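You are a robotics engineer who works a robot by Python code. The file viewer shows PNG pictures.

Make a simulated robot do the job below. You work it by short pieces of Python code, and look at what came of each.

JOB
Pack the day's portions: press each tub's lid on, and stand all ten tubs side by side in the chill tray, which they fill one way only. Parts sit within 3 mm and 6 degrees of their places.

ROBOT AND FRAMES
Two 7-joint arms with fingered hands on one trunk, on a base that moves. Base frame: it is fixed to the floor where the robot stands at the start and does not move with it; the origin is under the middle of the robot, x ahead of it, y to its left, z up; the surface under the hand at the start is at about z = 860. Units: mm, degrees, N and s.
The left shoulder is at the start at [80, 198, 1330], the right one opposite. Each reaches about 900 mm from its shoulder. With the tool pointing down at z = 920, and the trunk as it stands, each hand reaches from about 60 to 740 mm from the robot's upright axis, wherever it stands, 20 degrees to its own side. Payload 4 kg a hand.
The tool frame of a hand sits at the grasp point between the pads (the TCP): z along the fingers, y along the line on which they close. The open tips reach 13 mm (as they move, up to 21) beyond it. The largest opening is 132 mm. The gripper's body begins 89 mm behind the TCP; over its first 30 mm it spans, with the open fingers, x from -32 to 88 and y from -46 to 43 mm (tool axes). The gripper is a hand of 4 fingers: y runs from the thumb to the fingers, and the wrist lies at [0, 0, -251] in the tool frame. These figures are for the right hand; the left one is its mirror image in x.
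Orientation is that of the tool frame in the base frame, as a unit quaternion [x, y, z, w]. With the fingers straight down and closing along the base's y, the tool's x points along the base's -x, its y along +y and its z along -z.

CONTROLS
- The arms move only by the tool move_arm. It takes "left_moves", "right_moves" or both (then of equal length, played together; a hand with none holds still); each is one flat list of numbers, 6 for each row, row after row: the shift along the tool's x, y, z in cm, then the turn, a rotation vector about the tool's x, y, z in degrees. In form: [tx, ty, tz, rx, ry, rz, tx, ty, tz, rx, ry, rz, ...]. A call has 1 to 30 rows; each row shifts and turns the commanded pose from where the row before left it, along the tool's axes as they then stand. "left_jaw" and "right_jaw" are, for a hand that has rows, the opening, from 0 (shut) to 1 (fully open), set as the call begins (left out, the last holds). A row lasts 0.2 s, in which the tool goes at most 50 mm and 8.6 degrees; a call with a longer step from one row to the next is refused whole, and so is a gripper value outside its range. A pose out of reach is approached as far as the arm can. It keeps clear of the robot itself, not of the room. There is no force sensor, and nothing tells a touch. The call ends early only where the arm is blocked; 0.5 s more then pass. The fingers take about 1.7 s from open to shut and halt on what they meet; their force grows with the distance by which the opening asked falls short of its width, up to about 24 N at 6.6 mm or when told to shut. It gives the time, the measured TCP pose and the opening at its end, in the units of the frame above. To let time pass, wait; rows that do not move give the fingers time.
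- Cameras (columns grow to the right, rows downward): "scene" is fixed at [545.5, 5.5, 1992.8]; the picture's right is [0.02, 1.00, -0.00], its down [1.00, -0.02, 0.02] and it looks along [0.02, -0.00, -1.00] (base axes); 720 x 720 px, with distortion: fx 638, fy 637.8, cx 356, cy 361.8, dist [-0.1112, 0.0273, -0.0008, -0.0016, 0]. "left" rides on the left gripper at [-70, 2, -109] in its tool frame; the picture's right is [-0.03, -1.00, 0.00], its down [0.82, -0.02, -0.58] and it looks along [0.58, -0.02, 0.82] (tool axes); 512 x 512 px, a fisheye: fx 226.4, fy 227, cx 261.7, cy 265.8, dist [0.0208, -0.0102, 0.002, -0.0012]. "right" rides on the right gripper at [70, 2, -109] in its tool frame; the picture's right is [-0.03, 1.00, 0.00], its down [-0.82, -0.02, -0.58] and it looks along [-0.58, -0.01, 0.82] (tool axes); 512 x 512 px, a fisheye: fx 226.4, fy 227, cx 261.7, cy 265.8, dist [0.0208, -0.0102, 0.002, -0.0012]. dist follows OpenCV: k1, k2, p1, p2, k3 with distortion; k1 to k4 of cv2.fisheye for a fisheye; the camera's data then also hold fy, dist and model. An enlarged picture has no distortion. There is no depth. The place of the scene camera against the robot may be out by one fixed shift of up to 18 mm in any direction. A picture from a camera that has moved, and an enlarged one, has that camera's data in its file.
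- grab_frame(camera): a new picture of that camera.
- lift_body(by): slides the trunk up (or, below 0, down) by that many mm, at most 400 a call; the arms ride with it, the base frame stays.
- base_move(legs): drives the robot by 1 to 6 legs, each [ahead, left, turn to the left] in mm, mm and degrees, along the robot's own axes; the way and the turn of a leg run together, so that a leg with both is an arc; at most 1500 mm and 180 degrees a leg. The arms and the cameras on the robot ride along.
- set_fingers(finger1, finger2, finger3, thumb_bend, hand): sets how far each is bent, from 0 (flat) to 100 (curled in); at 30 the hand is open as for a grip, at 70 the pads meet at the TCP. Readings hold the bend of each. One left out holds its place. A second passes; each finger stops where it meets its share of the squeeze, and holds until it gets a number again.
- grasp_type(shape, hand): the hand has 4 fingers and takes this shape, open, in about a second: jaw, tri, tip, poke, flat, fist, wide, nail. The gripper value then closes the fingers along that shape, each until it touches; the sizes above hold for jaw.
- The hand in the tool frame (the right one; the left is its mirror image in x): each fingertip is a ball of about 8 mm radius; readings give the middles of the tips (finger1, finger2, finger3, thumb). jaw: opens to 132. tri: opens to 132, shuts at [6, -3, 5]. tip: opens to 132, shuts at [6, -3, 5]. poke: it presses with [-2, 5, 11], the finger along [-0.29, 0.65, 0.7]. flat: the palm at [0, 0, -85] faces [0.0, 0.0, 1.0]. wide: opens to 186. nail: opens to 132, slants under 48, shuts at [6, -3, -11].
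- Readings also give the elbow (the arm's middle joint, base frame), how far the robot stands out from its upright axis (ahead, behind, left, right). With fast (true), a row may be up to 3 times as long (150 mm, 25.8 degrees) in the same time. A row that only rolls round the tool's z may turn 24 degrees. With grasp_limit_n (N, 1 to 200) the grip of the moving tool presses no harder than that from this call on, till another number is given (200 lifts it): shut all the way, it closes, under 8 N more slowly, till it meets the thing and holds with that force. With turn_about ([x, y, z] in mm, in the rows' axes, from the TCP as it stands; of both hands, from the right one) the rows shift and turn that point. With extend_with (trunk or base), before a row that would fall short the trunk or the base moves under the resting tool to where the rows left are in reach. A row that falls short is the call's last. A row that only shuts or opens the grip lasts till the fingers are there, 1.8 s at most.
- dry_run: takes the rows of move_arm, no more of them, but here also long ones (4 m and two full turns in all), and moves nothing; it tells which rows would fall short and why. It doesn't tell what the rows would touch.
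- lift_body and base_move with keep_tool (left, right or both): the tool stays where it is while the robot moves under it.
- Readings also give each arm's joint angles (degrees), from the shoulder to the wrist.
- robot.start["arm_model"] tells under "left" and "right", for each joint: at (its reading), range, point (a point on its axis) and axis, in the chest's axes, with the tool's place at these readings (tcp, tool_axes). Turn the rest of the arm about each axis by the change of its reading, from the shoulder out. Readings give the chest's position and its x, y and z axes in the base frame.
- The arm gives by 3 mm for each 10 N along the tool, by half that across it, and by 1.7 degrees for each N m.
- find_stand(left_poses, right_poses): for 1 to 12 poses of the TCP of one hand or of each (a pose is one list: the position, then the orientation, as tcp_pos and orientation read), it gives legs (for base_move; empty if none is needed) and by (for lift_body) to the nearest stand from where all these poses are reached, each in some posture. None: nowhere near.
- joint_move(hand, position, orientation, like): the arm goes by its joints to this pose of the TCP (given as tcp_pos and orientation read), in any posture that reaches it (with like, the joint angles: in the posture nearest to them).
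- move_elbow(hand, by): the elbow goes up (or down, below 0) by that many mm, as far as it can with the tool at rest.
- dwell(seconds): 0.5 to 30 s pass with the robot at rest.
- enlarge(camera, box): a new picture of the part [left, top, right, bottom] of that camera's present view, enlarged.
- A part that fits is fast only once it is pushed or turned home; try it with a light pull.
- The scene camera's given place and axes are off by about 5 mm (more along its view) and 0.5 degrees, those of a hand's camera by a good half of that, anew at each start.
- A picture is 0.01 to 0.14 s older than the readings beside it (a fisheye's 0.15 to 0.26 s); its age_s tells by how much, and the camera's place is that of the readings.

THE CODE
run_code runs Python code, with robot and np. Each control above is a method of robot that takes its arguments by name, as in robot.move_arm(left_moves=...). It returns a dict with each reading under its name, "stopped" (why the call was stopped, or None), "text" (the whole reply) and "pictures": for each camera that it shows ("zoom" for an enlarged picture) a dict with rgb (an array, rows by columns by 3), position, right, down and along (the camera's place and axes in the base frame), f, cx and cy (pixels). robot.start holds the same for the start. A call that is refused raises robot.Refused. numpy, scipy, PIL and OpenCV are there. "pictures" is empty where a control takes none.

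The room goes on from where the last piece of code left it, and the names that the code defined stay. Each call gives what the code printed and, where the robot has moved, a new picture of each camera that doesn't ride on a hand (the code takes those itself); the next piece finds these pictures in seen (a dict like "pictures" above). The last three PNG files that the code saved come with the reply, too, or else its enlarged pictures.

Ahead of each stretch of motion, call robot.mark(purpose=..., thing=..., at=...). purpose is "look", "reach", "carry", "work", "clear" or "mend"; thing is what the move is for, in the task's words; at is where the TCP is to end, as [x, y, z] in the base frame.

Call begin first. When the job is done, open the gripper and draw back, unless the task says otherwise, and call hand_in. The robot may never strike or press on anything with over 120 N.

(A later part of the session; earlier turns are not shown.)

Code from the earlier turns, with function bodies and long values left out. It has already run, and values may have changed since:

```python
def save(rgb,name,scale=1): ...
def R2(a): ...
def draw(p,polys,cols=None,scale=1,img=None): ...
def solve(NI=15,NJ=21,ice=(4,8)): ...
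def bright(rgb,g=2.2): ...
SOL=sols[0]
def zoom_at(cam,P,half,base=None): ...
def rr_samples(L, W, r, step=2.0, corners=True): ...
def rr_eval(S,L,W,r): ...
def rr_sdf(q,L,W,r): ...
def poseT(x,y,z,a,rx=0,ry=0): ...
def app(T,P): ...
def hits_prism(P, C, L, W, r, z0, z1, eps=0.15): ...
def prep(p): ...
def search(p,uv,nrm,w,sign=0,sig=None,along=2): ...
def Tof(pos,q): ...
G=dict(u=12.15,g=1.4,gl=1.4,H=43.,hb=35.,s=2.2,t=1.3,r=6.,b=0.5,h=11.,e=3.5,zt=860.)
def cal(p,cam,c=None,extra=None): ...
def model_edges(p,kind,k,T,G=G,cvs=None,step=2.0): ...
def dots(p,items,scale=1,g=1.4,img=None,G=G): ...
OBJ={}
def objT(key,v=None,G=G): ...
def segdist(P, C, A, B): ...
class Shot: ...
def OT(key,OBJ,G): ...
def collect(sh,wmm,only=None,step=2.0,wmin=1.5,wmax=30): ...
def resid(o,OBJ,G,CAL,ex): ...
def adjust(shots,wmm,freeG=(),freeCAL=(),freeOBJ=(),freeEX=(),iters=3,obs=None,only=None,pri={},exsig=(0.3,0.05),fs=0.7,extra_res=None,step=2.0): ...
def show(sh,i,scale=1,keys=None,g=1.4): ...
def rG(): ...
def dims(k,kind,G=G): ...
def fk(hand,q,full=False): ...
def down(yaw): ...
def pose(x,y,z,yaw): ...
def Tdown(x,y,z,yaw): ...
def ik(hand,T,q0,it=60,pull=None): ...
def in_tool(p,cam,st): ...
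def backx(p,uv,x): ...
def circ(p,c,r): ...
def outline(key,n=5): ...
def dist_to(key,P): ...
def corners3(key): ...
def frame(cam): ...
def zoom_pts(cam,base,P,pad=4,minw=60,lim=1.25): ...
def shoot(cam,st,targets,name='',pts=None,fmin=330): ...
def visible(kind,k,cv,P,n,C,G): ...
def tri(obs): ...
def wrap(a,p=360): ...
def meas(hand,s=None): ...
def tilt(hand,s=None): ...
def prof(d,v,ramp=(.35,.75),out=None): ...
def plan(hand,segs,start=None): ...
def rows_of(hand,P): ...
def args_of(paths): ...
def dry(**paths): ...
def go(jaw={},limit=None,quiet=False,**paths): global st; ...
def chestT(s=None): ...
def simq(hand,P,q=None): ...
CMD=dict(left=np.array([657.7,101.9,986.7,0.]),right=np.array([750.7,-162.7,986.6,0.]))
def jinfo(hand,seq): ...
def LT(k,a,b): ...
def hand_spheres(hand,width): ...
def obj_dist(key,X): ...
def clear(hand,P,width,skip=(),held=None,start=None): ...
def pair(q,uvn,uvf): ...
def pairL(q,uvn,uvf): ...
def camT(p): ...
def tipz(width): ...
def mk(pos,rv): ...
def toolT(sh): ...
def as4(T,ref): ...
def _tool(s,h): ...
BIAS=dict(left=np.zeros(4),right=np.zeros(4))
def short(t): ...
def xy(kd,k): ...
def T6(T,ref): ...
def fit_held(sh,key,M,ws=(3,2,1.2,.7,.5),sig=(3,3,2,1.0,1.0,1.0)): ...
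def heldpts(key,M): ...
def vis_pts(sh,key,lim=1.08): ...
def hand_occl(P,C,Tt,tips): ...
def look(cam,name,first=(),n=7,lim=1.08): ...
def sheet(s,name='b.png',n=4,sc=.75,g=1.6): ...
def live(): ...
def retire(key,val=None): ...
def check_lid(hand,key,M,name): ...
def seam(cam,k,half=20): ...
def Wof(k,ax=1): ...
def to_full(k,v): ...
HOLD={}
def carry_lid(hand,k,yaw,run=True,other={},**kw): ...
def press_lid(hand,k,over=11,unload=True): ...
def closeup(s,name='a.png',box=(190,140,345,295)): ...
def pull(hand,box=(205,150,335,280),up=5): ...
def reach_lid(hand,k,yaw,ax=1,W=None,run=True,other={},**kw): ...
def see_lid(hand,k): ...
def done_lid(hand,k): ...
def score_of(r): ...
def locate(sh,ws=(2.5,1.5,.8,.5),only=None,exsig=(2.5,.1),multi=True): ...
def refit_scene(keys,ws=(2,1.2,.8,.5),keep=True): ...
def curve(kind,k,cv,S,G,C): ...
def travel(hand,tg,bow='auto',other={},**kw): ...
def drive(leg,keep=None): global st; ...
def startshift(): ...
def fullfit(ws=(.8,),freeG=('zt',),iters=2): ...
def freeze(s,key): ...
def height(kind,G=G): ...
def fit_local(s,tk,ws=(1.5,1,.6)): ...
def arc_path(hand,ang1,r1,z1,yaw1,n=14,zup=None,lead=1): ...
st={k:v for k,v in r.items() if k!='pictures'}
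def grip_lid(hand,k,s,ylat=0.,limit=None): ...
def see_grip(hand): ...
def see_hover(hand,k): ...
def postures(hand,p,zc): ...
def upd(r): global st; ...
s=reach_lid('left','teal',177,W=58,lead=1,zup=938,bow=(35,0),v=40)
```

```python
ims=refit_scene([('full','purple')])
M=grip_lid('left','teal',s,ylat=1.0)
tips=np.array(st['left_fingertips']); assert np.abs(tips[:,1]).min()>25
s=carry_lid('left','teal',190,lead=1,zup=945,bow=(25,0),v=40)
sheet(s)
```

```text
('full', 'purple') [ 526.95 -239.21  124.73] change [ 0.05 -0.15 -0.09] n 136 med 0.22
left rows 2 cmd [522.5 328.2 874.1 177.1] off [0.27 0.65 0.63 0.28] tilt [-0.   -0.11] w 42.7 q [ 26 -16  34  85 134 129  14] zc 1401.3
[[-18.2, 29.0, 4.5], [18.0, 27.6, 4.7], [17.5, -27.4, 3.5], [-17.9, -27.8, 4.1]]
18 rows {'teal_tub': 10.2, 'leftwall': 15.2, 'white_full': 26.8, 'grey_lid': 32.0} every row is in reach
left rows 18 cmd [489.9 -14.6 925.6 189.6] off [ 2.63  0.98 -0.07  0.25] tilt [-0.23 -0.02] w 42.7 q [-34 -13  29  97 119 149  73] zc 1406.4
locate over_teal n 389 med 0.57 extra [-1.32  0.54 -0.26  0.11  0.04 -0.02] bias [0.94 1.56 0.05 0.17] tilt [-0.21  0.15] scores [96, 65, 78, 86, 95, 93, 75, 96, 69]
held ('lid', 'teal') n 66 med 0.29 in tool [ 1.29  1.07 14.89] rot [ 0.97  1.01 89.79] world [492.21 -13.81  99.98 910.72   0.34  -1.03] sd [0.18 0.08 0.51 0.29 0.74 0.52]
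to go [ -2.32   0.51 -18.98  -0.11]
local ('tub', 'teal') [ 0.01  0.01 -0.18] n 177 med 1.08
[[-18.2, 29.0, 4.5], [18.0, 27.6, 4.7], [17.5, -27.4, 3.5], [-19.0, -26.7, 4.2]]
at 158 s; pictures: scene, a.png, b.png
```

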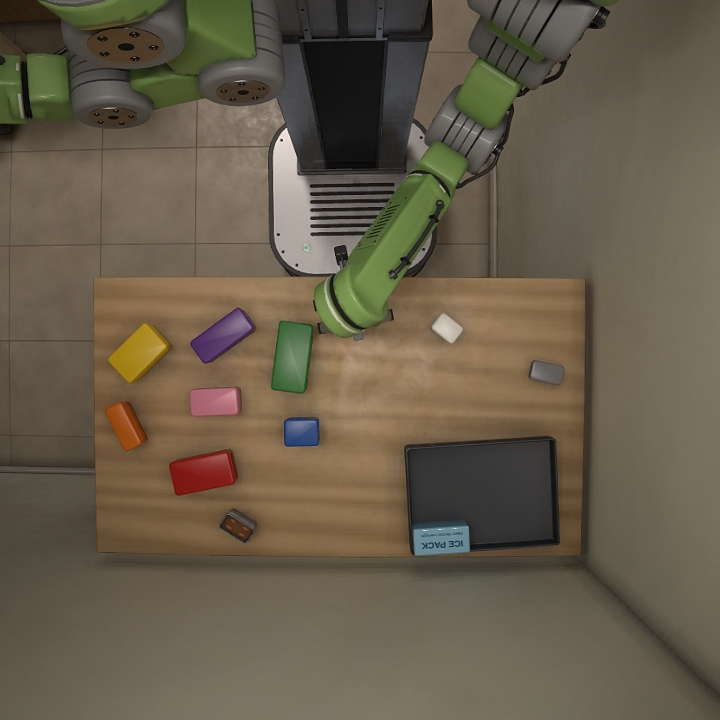

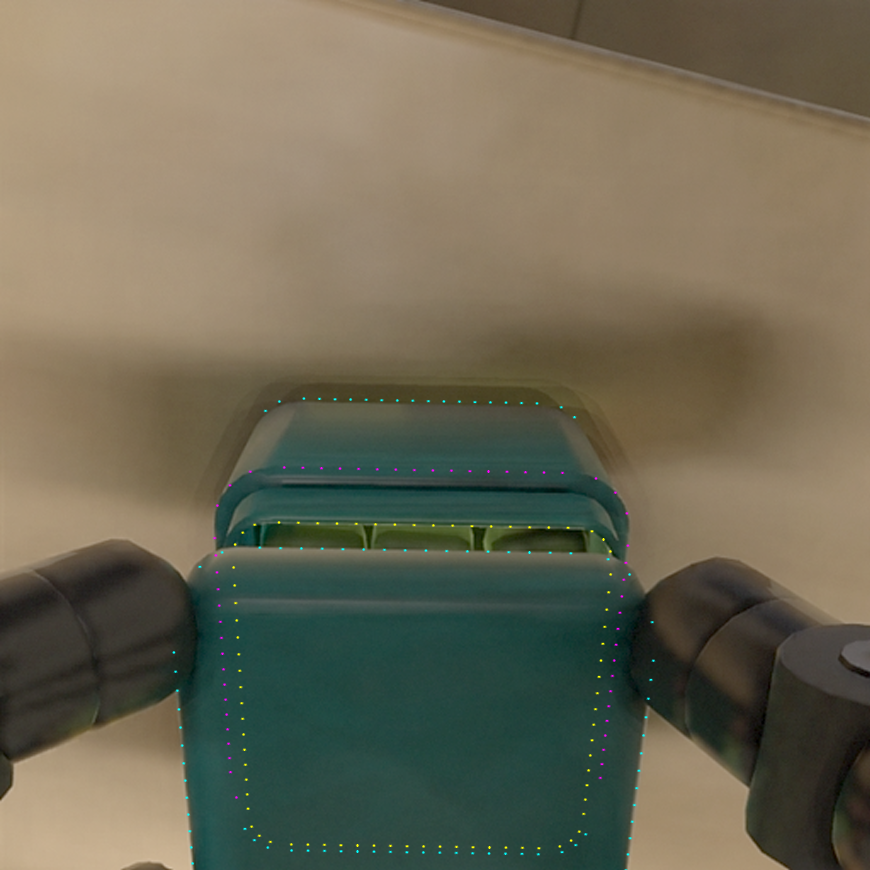

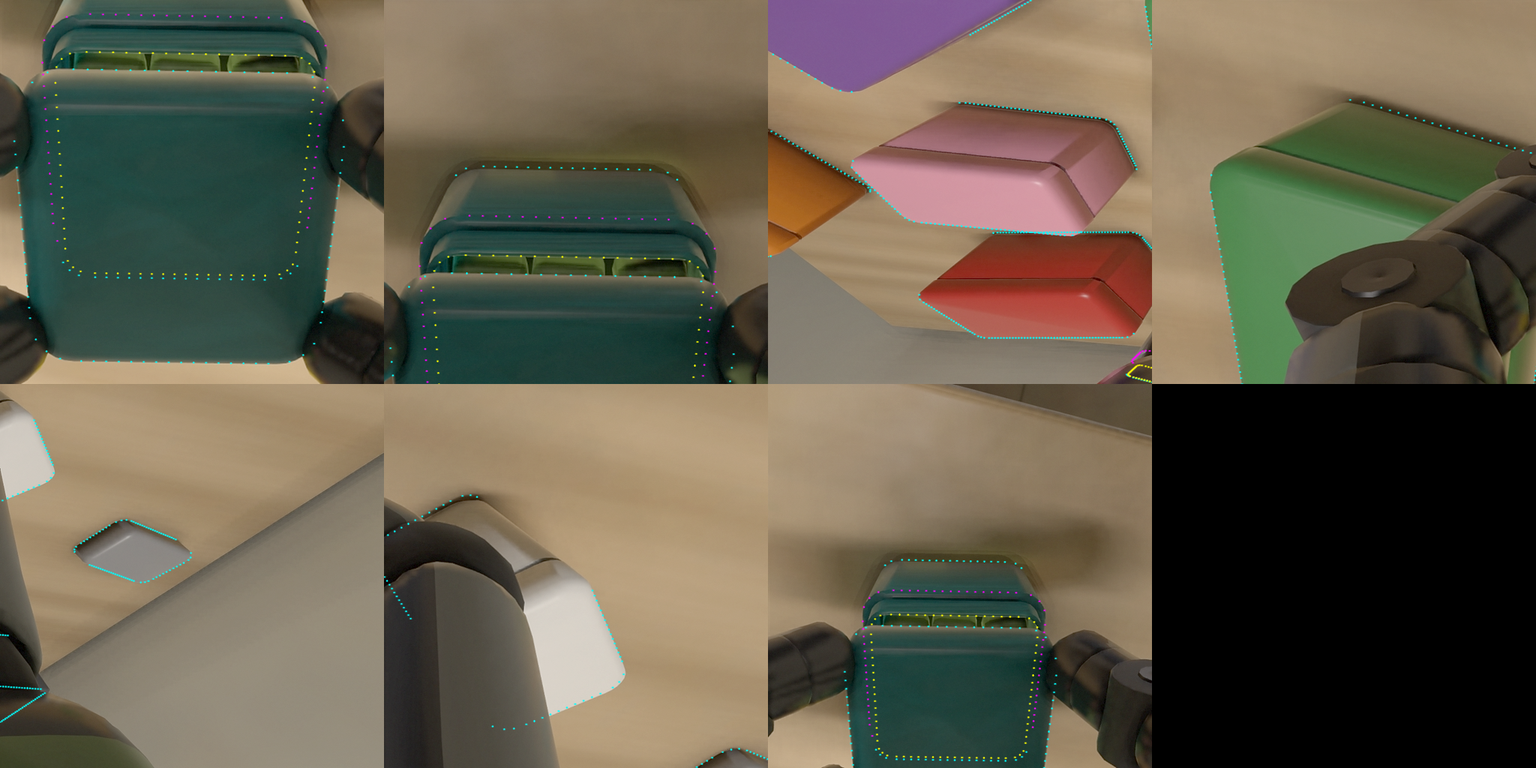

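```python
b0=BIAS['left'].copy(); upd(robot.dwell(seconds=1.0))
s=see_hover('left','teal'); print('creep',BIAS['left']-b0)
s=press_lid('left','teal',over=12.5,adj=s.adj*.5); closeup(s); print(st['left_fingertips'])
```

```text
stopped None chest [135.4, -20.6, 1406.4] left off [ 2.53  0.98 -0.07  0.25] q [-34 -13  29  97 119 149  73] elbow [246.4, 155.1, 1092.7]
locate over_teal n 390 med 0.61 extra [-1.79  0.26 -0.52  0.06  0.02 -0.05] bias [ 0.44  1.23 -0.19  0.13] tilt [-0.19  0.09] scores [97, 96, 97, 75, 68, 95, 75, 77, 63]
held ('lid', 'teal') n 66 med 0.15 in tool [ 1.32  1.06 14.91] rot [ 1.33  1.4  89.8 ] world [491.74 -14.14  99.94 910.47   0.34  -1.53] sd [0.17 0.08 0.5  0.27 0.74 0.52]
to go [ -1.85   0.84 -18.72  -0.07]
local ('tub', 'teal') [ 0.01 -0.01 -0.03] n 158 med 1.13
[[-18.2, 29.0, 4.5], [18.0, 27.6, 4.7], [17.5, -27.4, 3.5], [-19.0, -26.7, 4.2]]
creep [-0.51 -0.33 -0.24 -0.04]
left rows 16 cmd [488.  -13.7 907.2 189.5] off [ 2.58  0.94 -0.65  0.34] tilt [-0.23 -0.02] w 43.2 q [-34 -12  25  98 124 143  78] zc 1406.2
locate on_teal n 297 med 0.38 extra [-1.14 -0.06 -0.3   0.01 -0.01  0.04] bias [ 0.87  0.89 -0.45  0.28] tilt [-0.26  0.06] scores [75, 74, 75, 62, 41, 77, 62, 58, 42]
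held ('lid', 'teal') n 66 med 0.38 in tool [ 1.29  0.93 14.28] rot [ -1.61   0.53 -89.75] world [490.25 -13.53  99.56 892.42  -0.39  -1.2 ] sd [0.2  0.1  0.62 0.34 1.   0.54]
lid - tub [ 0.36 -0.23  0.67 -0.3 ] hand [ 0.43 -0.34 -0.26  0.14] slip 0.63
[[-17.7, 28.2, 3.8], [18.0, 27.6, 4.7], [17.5, -27.4, 3.5], [-17.8, -28.2, 4.9]]
at 162 s; pictures: scene, a.png
```

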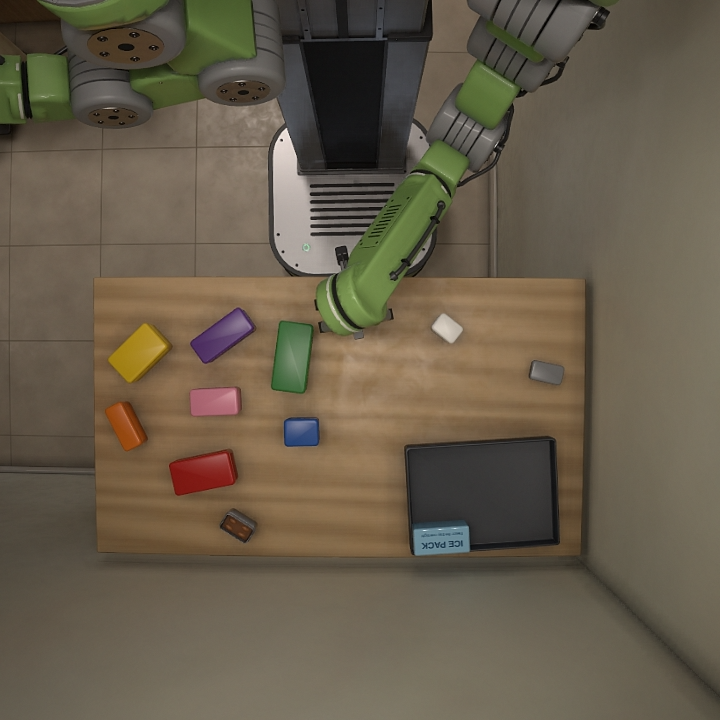

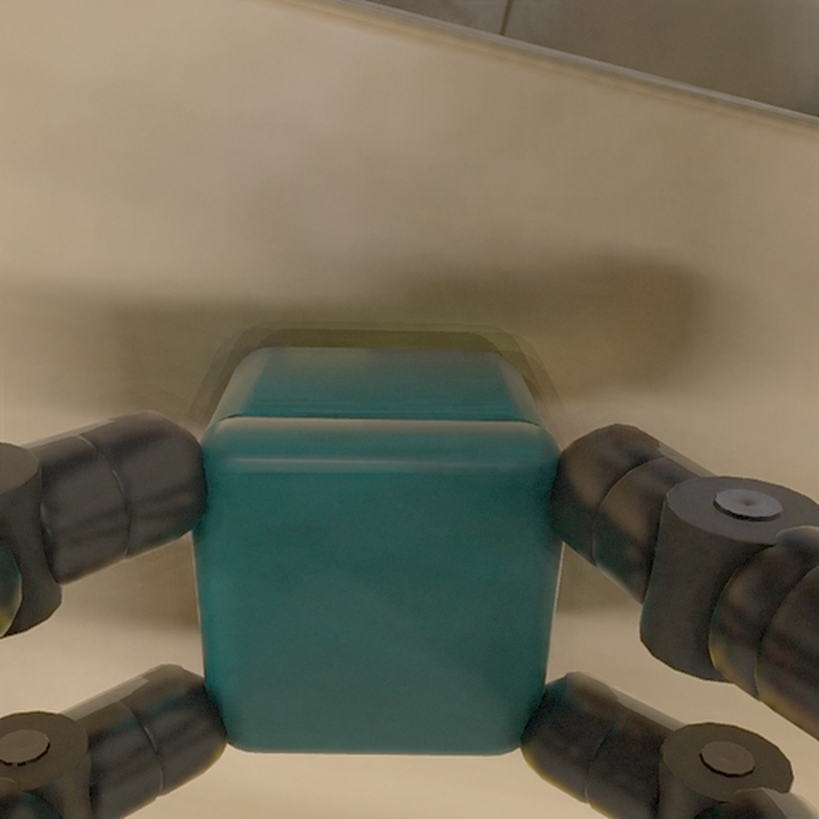

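```python
done_lid('left','teal')
s=reach_lid('left','grey',257,W=56,lead=1,zup=938,bow=(20,0),v=40)
sheet(s)
```

```text
17 rows {'teal_full': 3.3, 'grey_lid': 10.5, 'white_full': 21.3, 'green_full': 24.0} every row is in reach
left rows 17 cmd [600.4 322.7 888.1 256.6] off [ 1.18  1.51 -0.27 -0.06] tilt [-0.14  0.18] w 56.1 q [ 21   6  14  85 131 133  97] zc 1407.5
locate at_grey n 144 med 0.52 extra [ 0.53 -0.43  0.68 -0.06 -0.04  0.04] bias [ 0.16 -0.03 -0.05 -0.09] tilt [-0.24  0.09] scores [34, 34, 34, 26, 34, 26, 13, 26, 25]
lid check n 75 med 0.87 moved [-0.07 -0.   -0.29] ok False
lid in tool [ 1.27  0.11 29.14] yaw 0.22
at 167 s; pictures: scene, b.png
```

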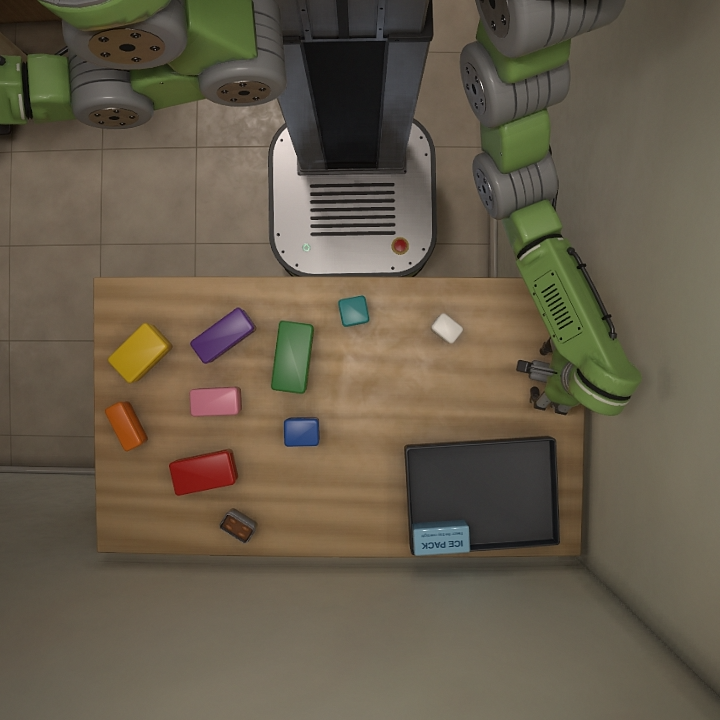

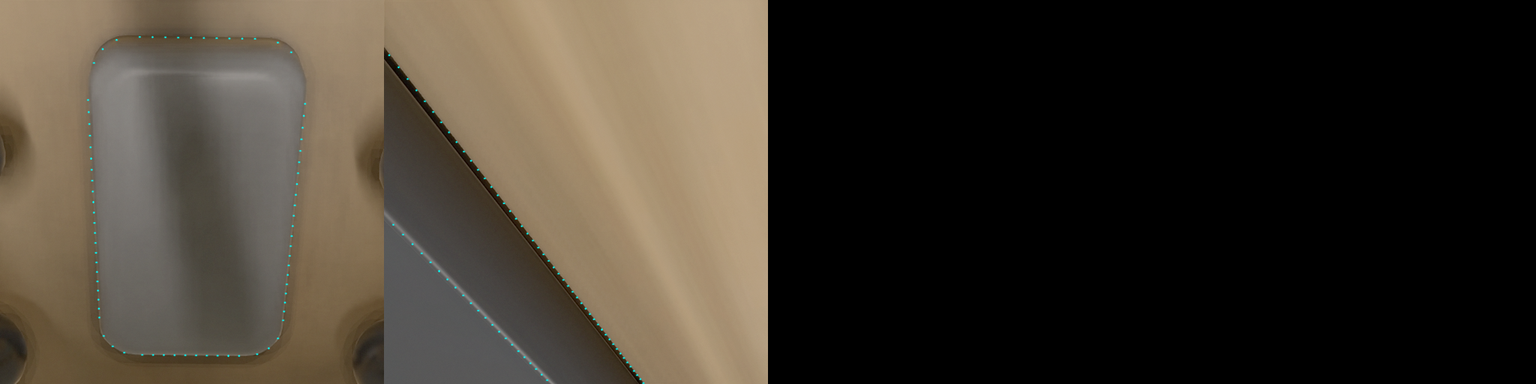

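```python
ims=refit_scene([('full','teal')])
s.ok=True; M=grip_lid('left','grey',s,ylat=1.0)
tips=np.array(st['left_fingertips']); assert np.abs(tips[:,1]).min()>19
t=OBJ['tub','grey']; leg=[170,-99,0]; key=('lid','grey')
P=travel('left',[t[0]-leg[0],t[1]-leg[1],945,237],lead=1,zup=945,bow=None)
print(len(P),clear('left',P,30,skip=[key],held=heldpts(key,M)),short(dry(left=P)))
robot.mark(purpose='carry',thing='grey lid',at=[t[0],t[1],907])
go(left=P)
drive(leg)
s=see_hover('left','grey'); sheet(s)
```

```text
('full', 'teal') [489.39 -13.97  99.93] change [-0.87 -0.44  0.37] n 72 med 0.43
left rows 2 cmd [600.7 323.9 873.9 256.8] off [-0.5   2.25 -0.83  0.13] tilt [-0.16  0.02] w 30.8 q [ 21   7  12  84 134 129 100] zc 1407.5
[[-17.2, 23.2, 4.0], [17.7, 22.4, 4.4], [17.7, -21.6, 4.1], [-18.3, -21.4, 5.4]]
18 {'blue_full': 26.9, 'leftwall': 29.3, 'green_full': 38.0, 'tray_tray': 53.9} every row is in reach
left rows 18 cmd [ 689.3 -123.1  945.   237.1] off [ 3.48  0.9  -0.85  0.14] tilt [0. 0.] w 31.0 q [-32  43   0  56 138 122 137] zc 1406.7
stopped None [300.2, -119.1, -0.1] [307.8, -121.7, 1406.8]
left cmd [ 859.3 -222.1  945.   237.1] off [ 6.48  1.2  -0.95  0.14] tilt [0. 0.] q [-32  43   0  56 138 122 137]
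right cmd [ 416.2 -694.3 1055.    75. ] off [-1.32 -0.25  4.6   0.05] tilt [-0.39  0.13] q [  85  -30   95   49  117  151 -133]
locate over_grey n 603 med 0.34 extra [-3.21 -0.36  2.05  0.02  0.06  0.  ] bias [ 1.96  0.44 -0.09  0.19] tilt [-0.09 -0.04] scores [164, 164, 94, 108, 101, 163, 95, 86, 158]
held ('lid', 'grey') n 52 med 0.51 in tool [ 0.21  1.24 15.18] rot [ 0.14  0.99 -0.91] world [ 862.42 -222.16   58.18  929.77    0.87   -0.32] sd [0.16 0.22 0.74 0.45 0.69 0.78]
to go [ -2.94   0.04 -38.02  -1.22]
local ('tub', 'grey') [ 0.01 -0.03 -0.07] n 145 med 0.48
[[-17.2, 23.2, 4.0], [17.7, 22.4, 4.4], [17.7, -21.6, 4.1], [-17.8, -20.8, 3.8]]
at 176 s; pictures: scene, a.png, b.png
```

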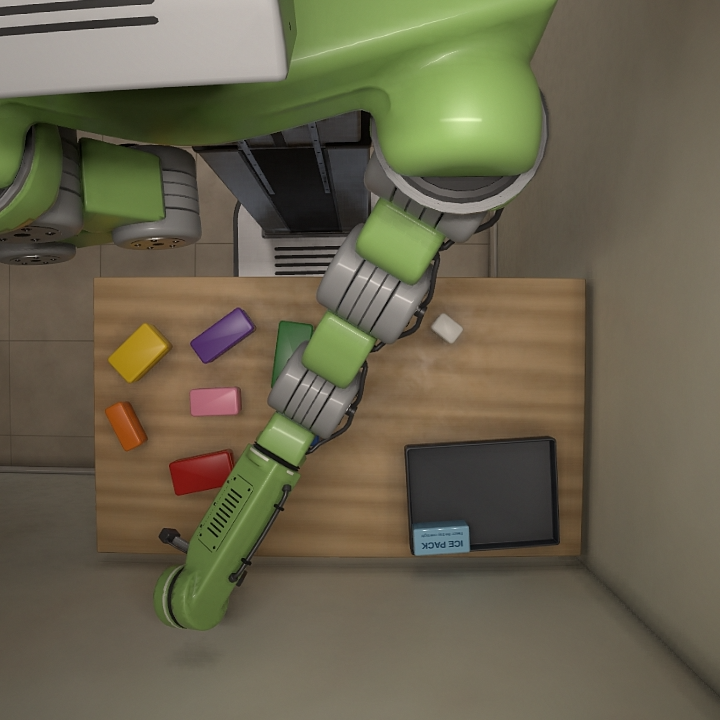

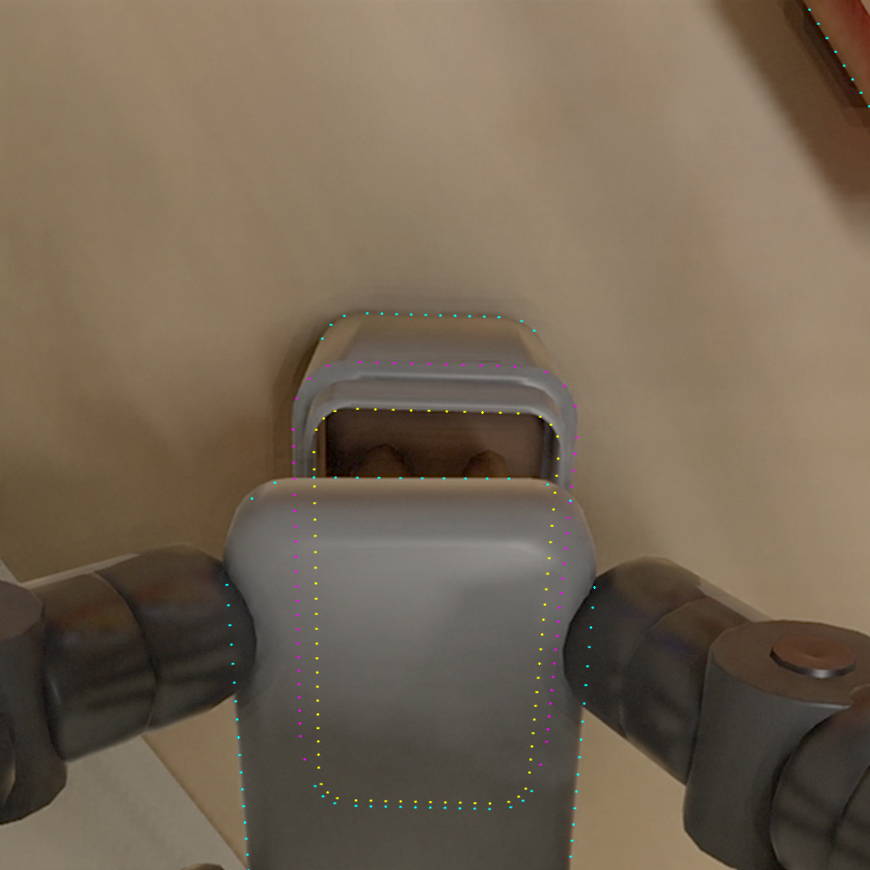

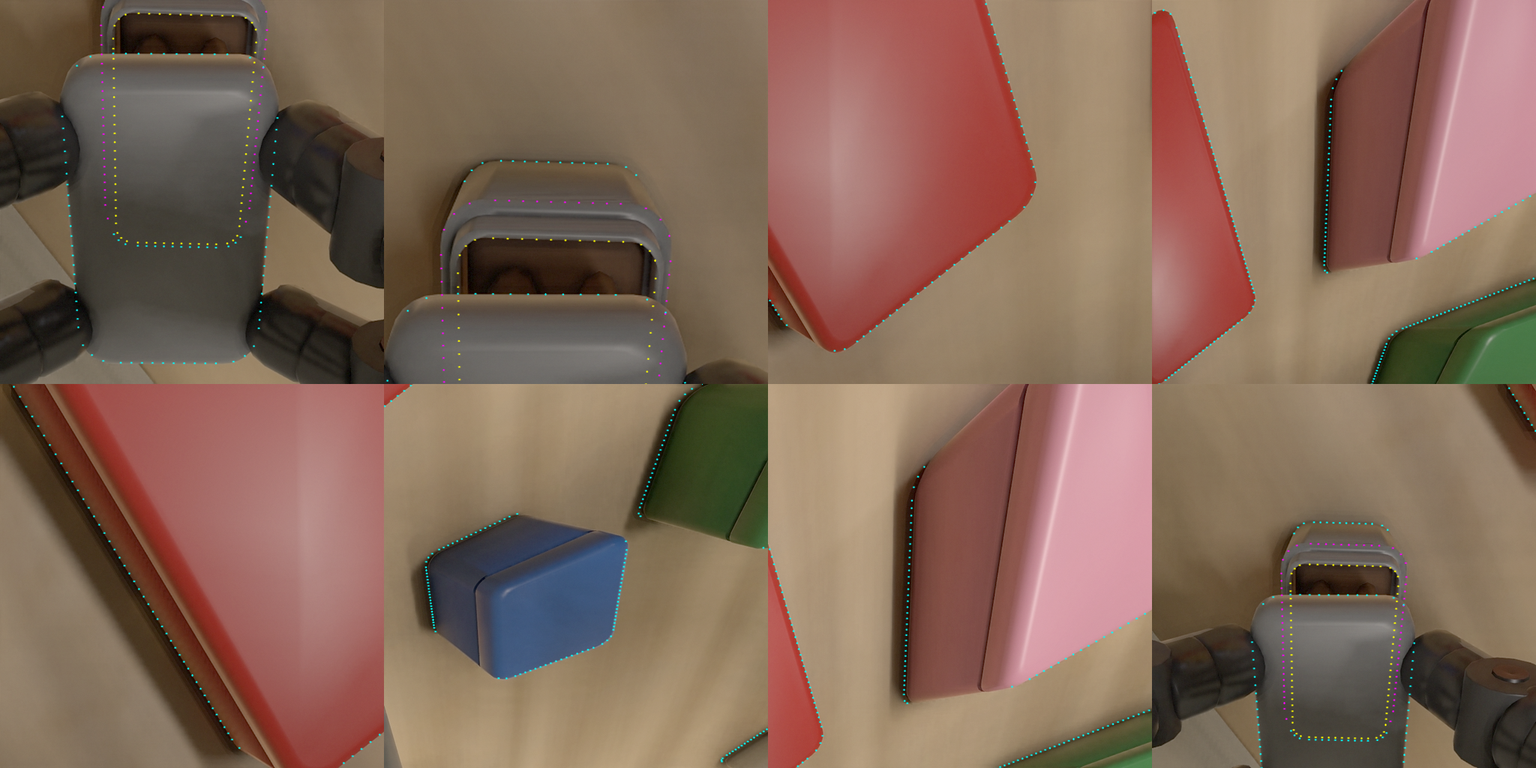

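```python
import inspect
c=CMD['left'].copy()
P=[c+np.array([-2.94,0.04,-z,-1.22]) for z in (15,28,35,38,44,51,54)]
print(dry(left=P))
print(s.adj, OBJ[('tub','grey')], HOLD['left'][0])
import dis
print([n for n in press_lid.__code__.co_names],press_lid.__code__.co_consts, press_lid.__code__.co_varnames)
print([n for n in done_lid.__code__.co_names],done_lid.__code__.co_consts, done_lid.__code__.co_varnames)
```

```text
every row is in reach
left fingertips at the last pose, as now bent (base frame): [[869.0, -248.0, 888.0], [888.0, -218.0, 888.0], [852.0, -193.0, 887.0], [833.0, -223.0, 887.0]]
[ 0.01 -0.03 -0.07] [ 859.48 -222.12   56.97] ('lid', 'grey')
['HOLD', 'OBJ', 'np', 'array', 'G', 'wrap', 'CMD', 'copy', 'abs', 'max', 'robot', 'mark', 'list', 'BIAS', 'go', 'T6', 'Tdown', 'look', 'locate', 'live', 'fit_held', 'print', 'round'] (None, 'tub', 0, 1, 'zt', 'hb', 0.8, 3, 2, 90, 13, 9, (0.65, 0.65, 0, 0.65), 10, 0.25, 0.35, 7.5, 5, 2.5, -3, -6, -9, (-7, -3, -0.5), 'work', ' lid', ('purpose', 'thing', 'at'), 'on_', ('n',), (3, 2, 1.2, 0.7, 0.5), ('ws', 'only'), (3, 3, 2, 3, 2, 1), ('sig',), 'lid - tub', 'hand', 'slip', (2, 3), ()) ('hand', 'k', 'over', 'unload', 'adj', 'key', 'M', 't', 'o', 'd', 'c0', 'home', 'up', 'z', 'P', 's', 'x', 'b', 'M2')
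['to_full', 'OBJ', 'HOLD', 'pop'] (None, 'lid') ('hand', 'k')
at 176 s; pictures: scene
```

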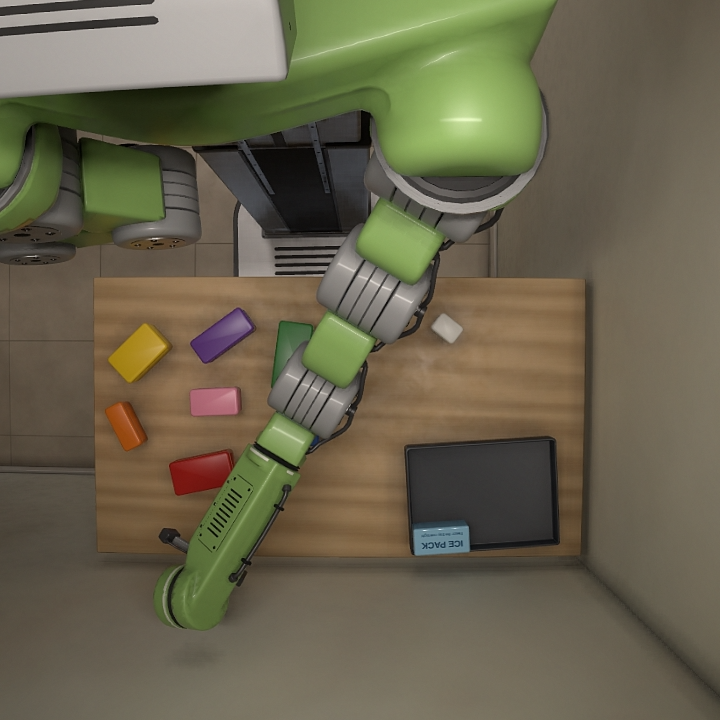

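```python
s=press_lid('left','grey',over=12.5,adj=s.adj)
sheet(s); closeup(s)
```

```text
left rows 16 cmd [ 856.4 -222.1  907.3  235.8] off [ 3.41  2.29 -1.32  0.4 ] tilt [ 0.16 -0.3 ] w 31.4 q [-32  44  -3  52 143 113 141] zc 1407.9
locate on_grey n 145 med 0.28 extra [-0.23 -1.93 -0.59 -0.05 -0.03 -0.05] bias [ 1.58  0.56 -1.5   0.35] tilt [ 0.25 -0.35] scores [43, 43, 43, 17, 29, 18, 20, 43, 18]
held ('lid', 'grey') n 52 med 0.43 in tool [ 0.39  1.38 14.76] rot [ 0.3   1.23 -0.98] world [ 859.4  -222.06   57.15  891.07    0.85   -0.68] sd [0.19 0.28 0.78 0.59 0.93 0.81]
lid - tub [-0.09  0.09 -0.68  0.25] hand [-0.38  0.12 -1.41  0.17] slip 0.43
at 180 s; pictures: scene, b.png, a.png
```

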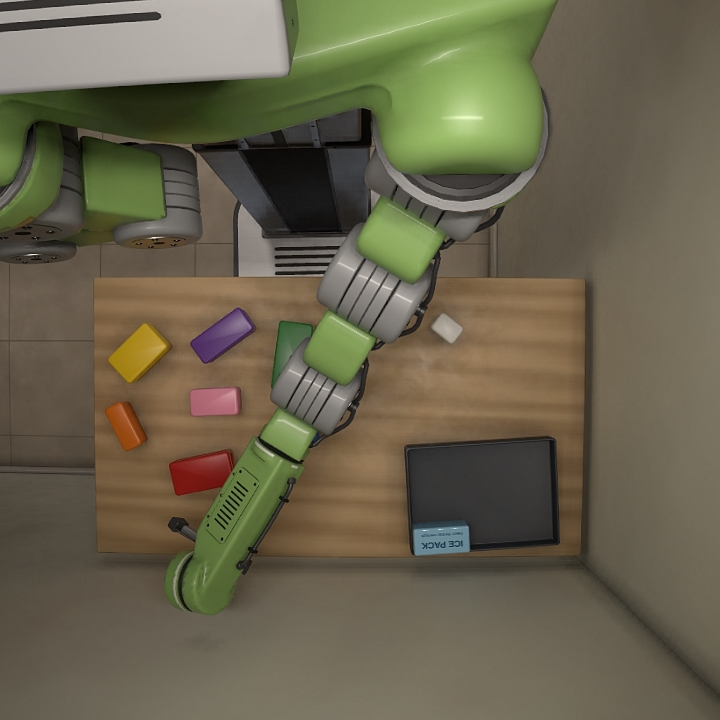

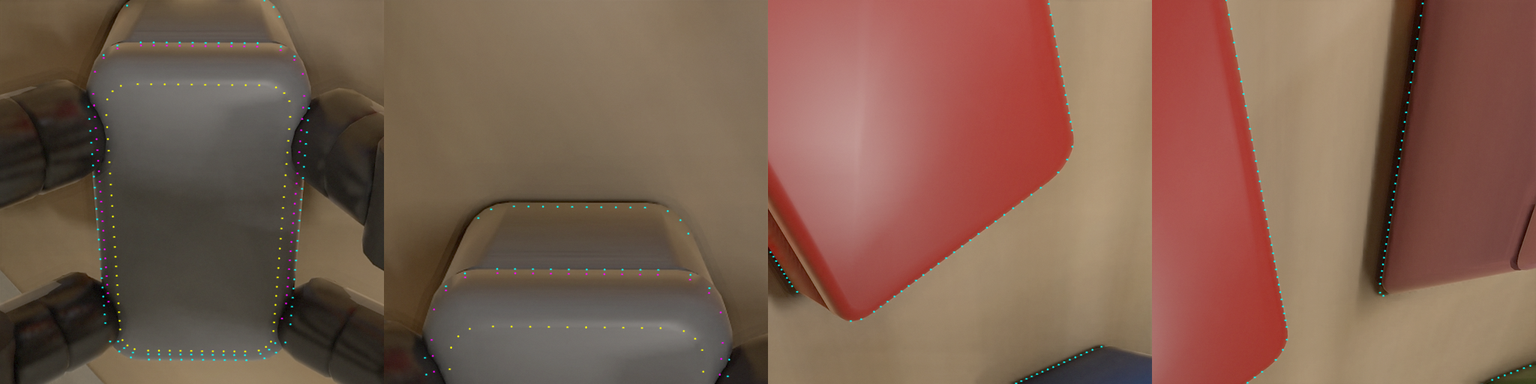

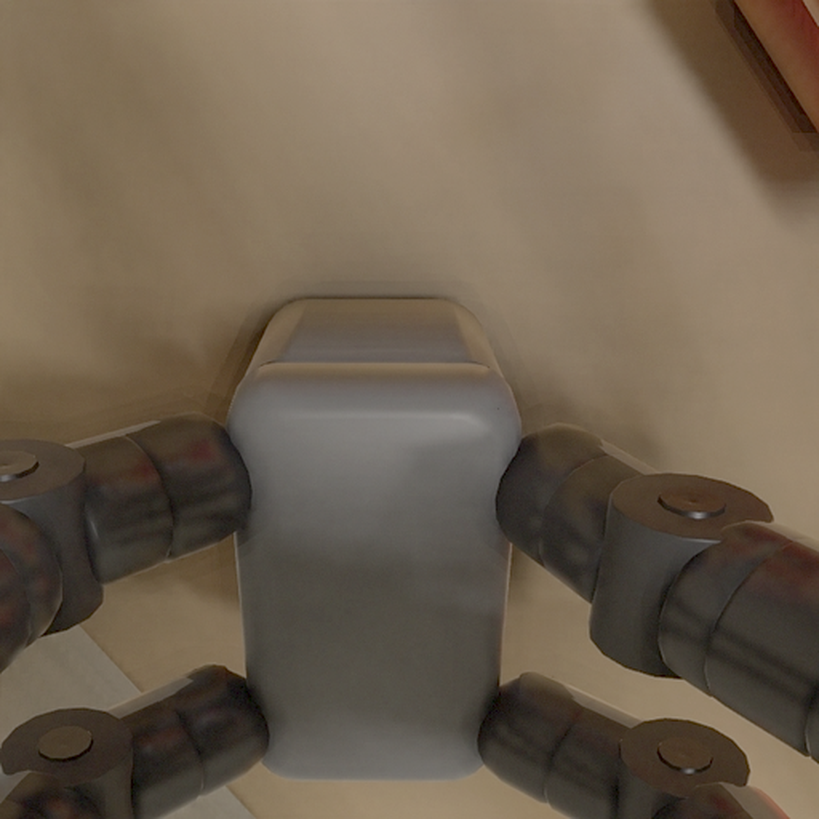

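```python
print({k:(round(float(v),2) if np.isscalar(v) else v) for k,v in G.items()})
print([ (k,np.round(OBJ[k],2)) for k in live()])
import types
fs=[n for n,v in globals().items() if isinstance(v,types.FunctionType) and not n.startswith('__')]
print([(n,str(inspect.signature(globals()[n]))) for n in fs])
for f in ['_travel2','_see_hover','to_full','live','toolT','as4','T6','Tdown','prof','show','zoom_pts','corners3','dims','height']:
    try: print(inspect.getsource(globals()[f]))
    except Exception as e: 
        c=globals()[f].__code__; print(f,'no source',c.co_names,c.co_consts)
```

```text
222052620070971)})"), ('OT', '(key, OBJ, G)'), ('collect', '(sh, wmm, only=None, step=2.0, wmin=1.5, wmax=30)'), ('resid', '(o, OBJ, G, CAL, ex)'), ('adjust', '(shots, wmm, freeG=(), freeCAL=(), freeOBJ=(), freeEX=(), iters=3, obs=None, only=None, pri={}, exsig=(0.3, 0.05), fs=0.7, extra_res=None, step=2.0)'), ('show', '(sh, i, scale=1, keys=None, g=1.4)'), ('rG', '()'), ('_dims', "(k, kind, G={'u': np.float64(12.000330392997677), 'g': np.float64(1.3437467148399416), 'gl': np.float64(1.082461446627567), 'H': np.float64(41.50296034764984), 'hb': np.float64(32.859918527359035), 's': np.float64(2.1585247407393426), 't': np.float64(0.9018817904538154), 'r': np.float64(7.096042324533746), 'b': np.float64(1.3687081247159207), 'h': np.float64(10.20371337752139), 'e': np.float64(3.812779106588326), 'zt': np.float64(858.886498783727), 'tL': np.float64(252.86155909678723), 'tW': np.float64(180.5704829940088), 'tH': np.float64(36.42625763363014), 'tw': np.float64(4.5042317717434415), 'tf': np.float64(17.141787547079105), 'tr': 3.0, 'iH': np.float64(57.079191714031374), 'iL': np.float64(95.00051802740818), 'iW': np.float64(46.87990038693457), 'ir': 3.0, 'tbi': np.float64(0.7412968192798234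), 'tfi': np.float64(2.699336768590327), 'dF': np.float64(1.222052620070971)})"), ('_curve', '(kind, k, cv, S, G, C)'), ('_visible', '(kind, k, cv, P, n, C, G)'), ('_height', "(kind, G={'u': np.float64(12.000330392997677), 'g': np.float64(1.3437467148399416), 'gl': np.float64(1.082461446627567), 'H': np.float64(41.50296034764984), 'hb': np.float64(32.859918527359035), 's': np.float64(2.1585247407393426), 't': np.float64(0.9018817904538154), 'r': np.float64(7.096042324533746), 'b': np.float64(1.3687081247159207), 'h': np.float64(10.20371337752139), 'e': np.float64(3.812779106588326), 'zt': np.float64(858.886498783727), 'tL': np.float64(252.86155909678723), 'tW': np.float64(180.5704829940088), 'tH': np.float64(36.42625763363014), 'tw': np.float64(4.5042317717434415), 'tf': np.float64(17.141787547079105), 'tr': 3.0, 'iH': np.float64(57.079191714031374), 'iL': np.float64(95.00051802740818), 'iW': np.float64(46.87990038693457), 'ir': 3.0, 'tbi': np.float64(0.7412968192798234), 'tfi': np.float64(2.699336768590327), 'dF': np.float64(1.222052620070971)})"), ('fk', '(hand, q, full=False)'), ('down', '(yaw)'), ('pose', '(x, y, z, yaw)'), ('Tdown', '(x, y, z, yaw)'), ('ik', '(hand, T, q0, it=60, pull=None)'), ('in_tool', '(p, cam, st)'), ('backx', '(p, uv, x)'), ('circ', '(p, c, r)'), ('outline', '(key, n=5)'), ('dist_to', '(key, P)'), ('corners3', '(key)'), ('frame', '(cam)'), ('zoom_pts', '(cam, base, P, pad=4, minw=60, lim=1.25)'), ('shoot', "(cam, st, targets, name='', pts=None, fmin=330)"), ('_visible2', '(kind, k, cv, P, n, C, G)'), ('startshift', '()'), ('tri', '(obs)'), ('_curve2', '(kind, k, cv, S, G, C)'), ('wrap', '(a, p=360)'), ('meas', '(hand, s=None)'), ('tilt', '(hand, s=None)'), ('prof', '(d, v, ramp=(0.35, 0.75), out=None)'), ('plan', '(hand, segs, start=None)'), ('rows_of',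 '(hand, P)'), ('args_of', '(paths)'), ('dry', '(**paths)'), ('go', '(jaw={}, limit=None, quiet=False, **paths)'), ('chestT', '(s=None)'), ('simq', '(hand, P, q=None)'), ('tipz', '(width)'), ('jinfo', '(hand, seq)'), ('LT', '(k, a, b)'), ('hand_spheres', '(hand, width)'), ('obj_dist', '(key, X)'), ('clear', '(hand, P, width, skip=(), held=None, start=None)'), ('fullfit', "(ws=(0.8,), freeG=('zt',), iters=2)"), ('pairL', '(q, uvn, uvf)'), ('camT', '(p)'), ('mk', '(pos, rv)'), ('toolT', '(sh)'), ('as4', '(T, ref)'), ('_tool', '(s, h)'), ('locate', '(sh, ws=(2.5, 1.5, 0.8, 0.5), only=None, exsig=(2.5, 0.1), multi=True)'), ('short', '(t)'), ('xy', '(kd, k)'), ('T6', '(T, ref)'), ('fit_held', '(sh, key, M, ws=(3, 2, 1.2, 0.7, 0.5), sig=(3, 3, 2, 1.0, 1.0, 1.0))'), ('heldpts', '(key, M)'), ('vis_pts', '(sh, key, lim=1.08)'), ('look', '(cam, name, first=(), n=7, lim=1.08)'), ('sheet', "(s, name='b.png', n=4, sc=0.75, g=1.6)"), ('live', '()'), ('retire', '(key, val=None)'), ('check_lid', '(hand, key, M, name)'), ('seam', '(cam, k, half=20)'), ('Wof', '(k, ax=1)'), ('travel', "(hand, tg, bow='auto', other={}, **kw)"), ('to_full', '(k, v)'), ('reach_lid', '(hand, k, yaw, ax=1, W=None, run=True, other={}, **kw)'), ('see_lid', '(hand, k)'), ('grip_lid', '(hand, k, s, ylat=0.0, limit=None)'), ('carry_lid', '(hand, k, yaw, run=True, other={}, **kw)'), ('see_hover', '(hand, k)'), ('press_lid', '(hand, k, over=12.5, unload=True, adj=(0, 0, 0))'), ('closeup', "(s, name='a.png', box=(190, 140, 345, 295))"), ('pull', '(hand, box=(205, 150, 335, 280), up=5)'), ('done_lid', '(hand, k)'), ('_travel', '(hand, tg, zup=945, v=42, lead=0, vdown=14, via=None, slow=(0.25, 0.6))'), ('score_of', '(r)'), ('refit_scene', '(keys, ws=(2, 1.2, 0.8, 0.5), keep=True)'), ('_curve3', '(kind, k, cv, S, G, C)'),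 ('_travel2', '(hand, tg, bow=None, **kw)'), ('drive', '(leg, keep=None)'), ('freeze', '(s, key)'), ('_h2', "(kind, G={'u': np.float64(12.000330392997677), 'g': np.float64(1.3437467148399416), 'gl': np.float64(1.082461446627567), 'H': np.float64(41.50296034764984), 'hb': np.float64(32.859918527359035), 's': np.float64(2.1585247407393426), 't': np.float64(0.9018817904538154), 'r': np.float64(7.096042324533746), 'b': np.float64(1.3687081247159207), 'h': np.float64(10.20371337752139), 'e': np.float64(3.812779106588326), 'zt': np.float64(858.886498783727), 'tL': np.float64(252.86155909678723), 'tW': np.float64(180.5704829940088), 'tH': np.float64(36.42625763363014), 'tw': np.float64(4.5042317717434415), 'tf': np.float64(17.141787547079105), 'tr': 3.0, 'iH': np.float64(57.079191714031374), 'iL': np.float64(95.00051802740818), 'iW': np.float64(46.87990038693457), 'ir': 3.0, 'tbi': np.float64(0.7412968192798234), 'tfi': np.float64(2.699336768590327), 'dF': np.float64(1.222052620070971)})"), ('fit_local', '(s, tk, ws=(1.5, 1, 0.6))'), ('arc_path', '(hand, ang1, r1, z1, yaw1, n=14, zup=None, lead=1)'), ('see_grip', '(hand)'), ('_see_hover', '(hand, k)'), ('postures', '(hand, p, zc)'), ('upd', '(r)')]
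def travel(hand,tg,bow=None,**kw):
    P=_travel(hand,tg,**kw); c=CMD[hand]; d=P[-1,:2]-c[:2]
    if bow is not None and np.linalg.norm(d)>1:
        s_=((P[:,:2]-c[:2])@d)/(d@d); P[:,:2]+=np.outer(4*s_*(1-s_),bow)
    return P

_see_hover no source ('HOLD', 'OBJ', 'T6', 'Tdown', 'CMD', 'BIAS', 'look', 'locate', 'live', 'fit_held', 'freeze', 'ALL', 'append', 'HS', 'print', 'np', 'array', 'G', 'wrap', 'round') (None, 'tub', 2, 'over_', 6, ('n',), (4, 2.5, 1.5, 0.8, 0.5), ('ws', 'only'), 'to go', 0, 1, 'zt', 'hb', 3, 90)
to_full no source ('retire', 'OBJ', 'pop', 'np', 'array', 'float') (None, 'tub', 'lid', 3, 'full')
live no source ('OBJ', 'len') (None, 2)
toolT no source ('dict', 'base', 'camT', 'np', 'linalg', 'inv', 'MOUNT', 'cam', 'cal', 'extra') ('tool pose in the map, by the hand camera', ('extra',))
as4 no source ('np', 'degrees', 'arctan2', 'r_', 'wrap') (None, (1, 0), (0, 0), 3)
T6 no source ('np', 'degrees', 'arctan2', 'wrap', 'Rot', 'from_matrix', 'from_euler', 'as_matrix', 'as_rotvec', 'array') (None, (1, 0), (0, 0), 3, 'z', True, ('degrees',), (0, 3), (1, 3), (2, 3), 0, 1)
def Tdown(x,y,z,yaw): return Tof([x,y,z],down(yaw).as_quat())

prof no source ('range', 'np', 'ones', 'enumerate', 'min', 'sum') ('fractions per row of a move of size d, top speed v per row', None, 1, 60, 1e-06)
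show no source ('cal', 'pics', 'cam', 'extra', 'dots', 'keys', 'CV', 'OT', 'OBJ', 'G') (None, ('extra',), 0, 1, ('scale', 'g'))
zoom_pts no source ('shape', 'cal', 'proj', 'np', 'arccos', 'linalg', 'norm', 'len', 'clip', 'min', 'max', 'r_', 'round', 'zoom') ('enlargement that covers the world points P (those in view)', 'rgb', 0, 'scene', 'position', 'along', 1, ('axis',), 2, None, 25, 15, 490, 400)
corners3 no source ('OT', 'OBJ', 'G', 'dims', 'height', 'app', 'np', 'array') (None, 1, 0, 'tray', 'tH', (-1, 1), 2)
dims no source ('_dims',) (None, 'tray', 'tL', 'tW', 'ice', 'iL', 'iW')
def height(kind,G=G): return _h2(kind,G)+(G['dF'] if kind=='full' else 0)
at 180 s; pictures: none, as the robot has not moved
```

```python
TR=('tray','tray')
def slot(k,out=0.0):
    i0,j0,ni,nj=SOL[k]; t=OBJ[TR]; a=t[2]-90; ca,sa=np.cos(np.radians(a)),np.sin(np.radians(a))
    u=(i0+ni/2-7.5)*12; v=(j0+nj/2-10.5)*12
    u+=out*((i0+ni==15)-(i0==0)); v+=out*((j0+nj==21)-(j0==0))
    return np.array([t[0]+ca*u-sa*v,t[1]+sa*u+ca*v,a if ni>=nj else a+90])
def ZF(): return G['zt']+G['tf']
def tool_for(M,x,y,zb,ang,yaw):
    """level tool pose that puts the held tub's middle over x,y, its bottom at zb, its long axis at ang"""
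    W=Tdown(0,0,0,yaw)@M; a=np.degrees(np.arctan2(W[1,0],W[0,0])); yaw=yaw+wrap(ang-a,180 if True else 90)
    W=Tdown(0,0,0,yaw)@M; m=(W@[0,0,22,1])[:3]
    return np.array([x-m[0],y-m[1],zb+22-m[2],yaw])
for k in SOL: print(k,slot(k).round(1))
print(OBJ[TR].round(2),[k for k in live()])
T=toolT(s); print(as4(T,CMD['left'][3]).round(2))
done_lid('left','grey'); key=('full','grey'); print(OBJ[key])
M=np.linalg.inv(Tdown(*as4(T,CMD['left'][3])))@OT(key,OBJ,G); print(M.round(3))
sl=slot('grey'); tg=tool_for(M,sl[0],sl[1],ZF()+12,sl[2],272); print(tg)
P=travel('left',tg,zup=958,v=38); print(P.round(1)); print(dry(left=P)); print(clear('left',P,31,skip=[key],held=heldpts(key,M)))
```

```text
purple [749.5 129.6  92.5]
orange [764.4 202.3   2.5]
red [749.3 273.7  92.5]
pink [816.7 102.4   2.5]
grey [790.4 155.3  92.5]
blue [810.5 246.3   2.5]
green [838.2 301.5   2.5]
teal [832.6 151.2   2.5]
white [824.6 198.9  92.5]
yellow [871.5 224.9  92.5]
[812.31 204.33  92.45] [('tub', 'grey'), ('lid', 'grey'), ('tray', 'tray'), ('ice', 'ice'), ('full', 'red'), ('full', 'blue'), ('full', 'orange'), ('full', 'pink'), ('full', 'yellow'), ('full', 'white'), ('full', 'green'), ('full', 'purple'), ('full', 'teal')]
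[ 857.97 -221.53  905.82  236.16]
[ 859.4  -222.06   57.15]
[[ 1.   -0.02  0.    0.35]
 [-0.02 -1.    0.    1.49]
 [ 0.    0.   -1.   46.93]
 [ 0.    0.    0.    1.  ]]
[788.91 154.95 934.96 271.47]
[[ 856.4 -222.1  912.9  235.8]
 [ 856.4 -222.1  924.7  235.8]
 [ 856.4 -222.1  940.6  235.8]
 [ 854.  -209.2  952.5  237. ]
 [ 848.9 -181.5  958.   239.6]
 [ 842.1 -144.6  958.   243.1]
 [ 835.3 -107.6  958.   246.6]
 [ 828.5  -70.7  958.   250.1]
 [ 821.7  -33.8  958.   253.5]
 [ 814.9    3.1  958.   257. ]
 [ 808.    40.1  958.   260.5]
 [ 801.2   77.   958.   264. ]
 [ 794.4  113.9  958.   267.5]
 [ 789.3  141.6  953.5  270.1]
 [ 786.9  154.5  944.6  271.3]
 [ 786.9  154.5  937.9  271.3]
 [ 786.9  154.5  935.1  271.3]]
every row is in reach
left fingertips at the last pose, as now bent (base frame): [[813.0, 139.0, 930.0], [811.0, 175.0, 930.0], [767.0, 174.0, 930.0], [769.0, 138.0, 930.0]]
{'tray_tray': 12.1, 'front': 18.6, 'red_full': 31.2, 'ice_ice': 34.9}
at 180 s; pictures: scene
```

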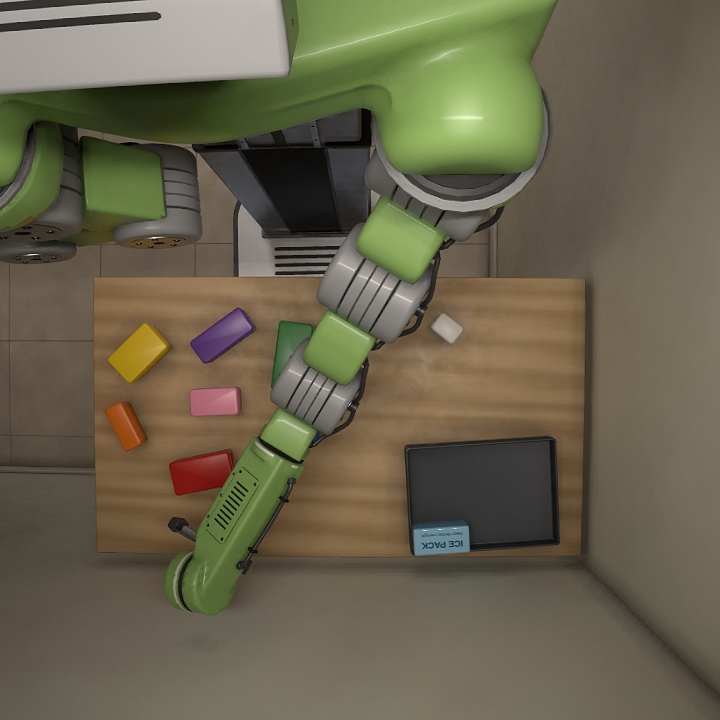

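```python
def take(hand,k,M):
    key=('full',k); v=OBJ[key].copy(); retire(key); HOLD[hand]=(key,M); OBJ[key]=T6(Tdown(*(CMD[hand]+BIAS[hand]))@M,v[2])
def see_place(hand,k,first=(),sig=(3,3,2,1,1,1),ws=(4,2.5,1.5,.8,.5),keep=True):
    key,M=HOLD[hand]; sl=slot(k); OBJ[key]=T6(Tdown(*(CMD[hand]+BIAS[hand]))@M,sl[2])
    s=look(hand,'place_'+k,[key]+list(first),n=7)
    b=locate(s,ws=ws,only=[q for q in live() if q!=key]); s.bias=b
    s.M=fit_held(s,key,M,sig=sig)
    return s
take('left','grey',M)
robot.mark(purpose='carry',thing='grey tub',at=[float(x) for x in tg[:3]])
go(left=list(P)+[P[-1]]*2)
s=see_place('left','grey',[TR,('ice','ice')]); print(s.bias,s.M)
sheet(s); save(show(s,0,2,g=1.8),'a.png')
```

```text
left rows 19 cmd [786.9 154.5 935.1 271.3] off [ 1.36  2.19 -1.45  0.34] tilt [0.24 0.08] w 31.3 q [ 11   5  18  90 120 148 110] zc 1405.9
locate place_grey n 471 med 0.33 extra [ 2.46 -2.54 -0.28  0.03  0.02  0.05] bias [ 1.64  0.07 -1.18  0.34] tilt [0.11 0.05] scores [141, 141, 138, 123, 96, 140, 140, 106, 141]
held ('full', 'grey') n 52 med 0.18 in tool [-0.06  1.38 47.46] rot [ 0.02  0.2  -1.01] world [790.04 154.6   92.64 886.42   0.25  -0.08] sd [0.52 0.37 0.88 0.39 0.91 0.78]
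[ 1.64  0.07 -1.18  0.34] [[ 1.   -0.02 -0.   -0.06]
 [-0.02 -1.    0.    1.38]
 [-0.   -0.   -1.   47.46]
 [ 0.    0.    0.    1.  ]]
at 184 s; pictures: scene, b.png, a.png
```

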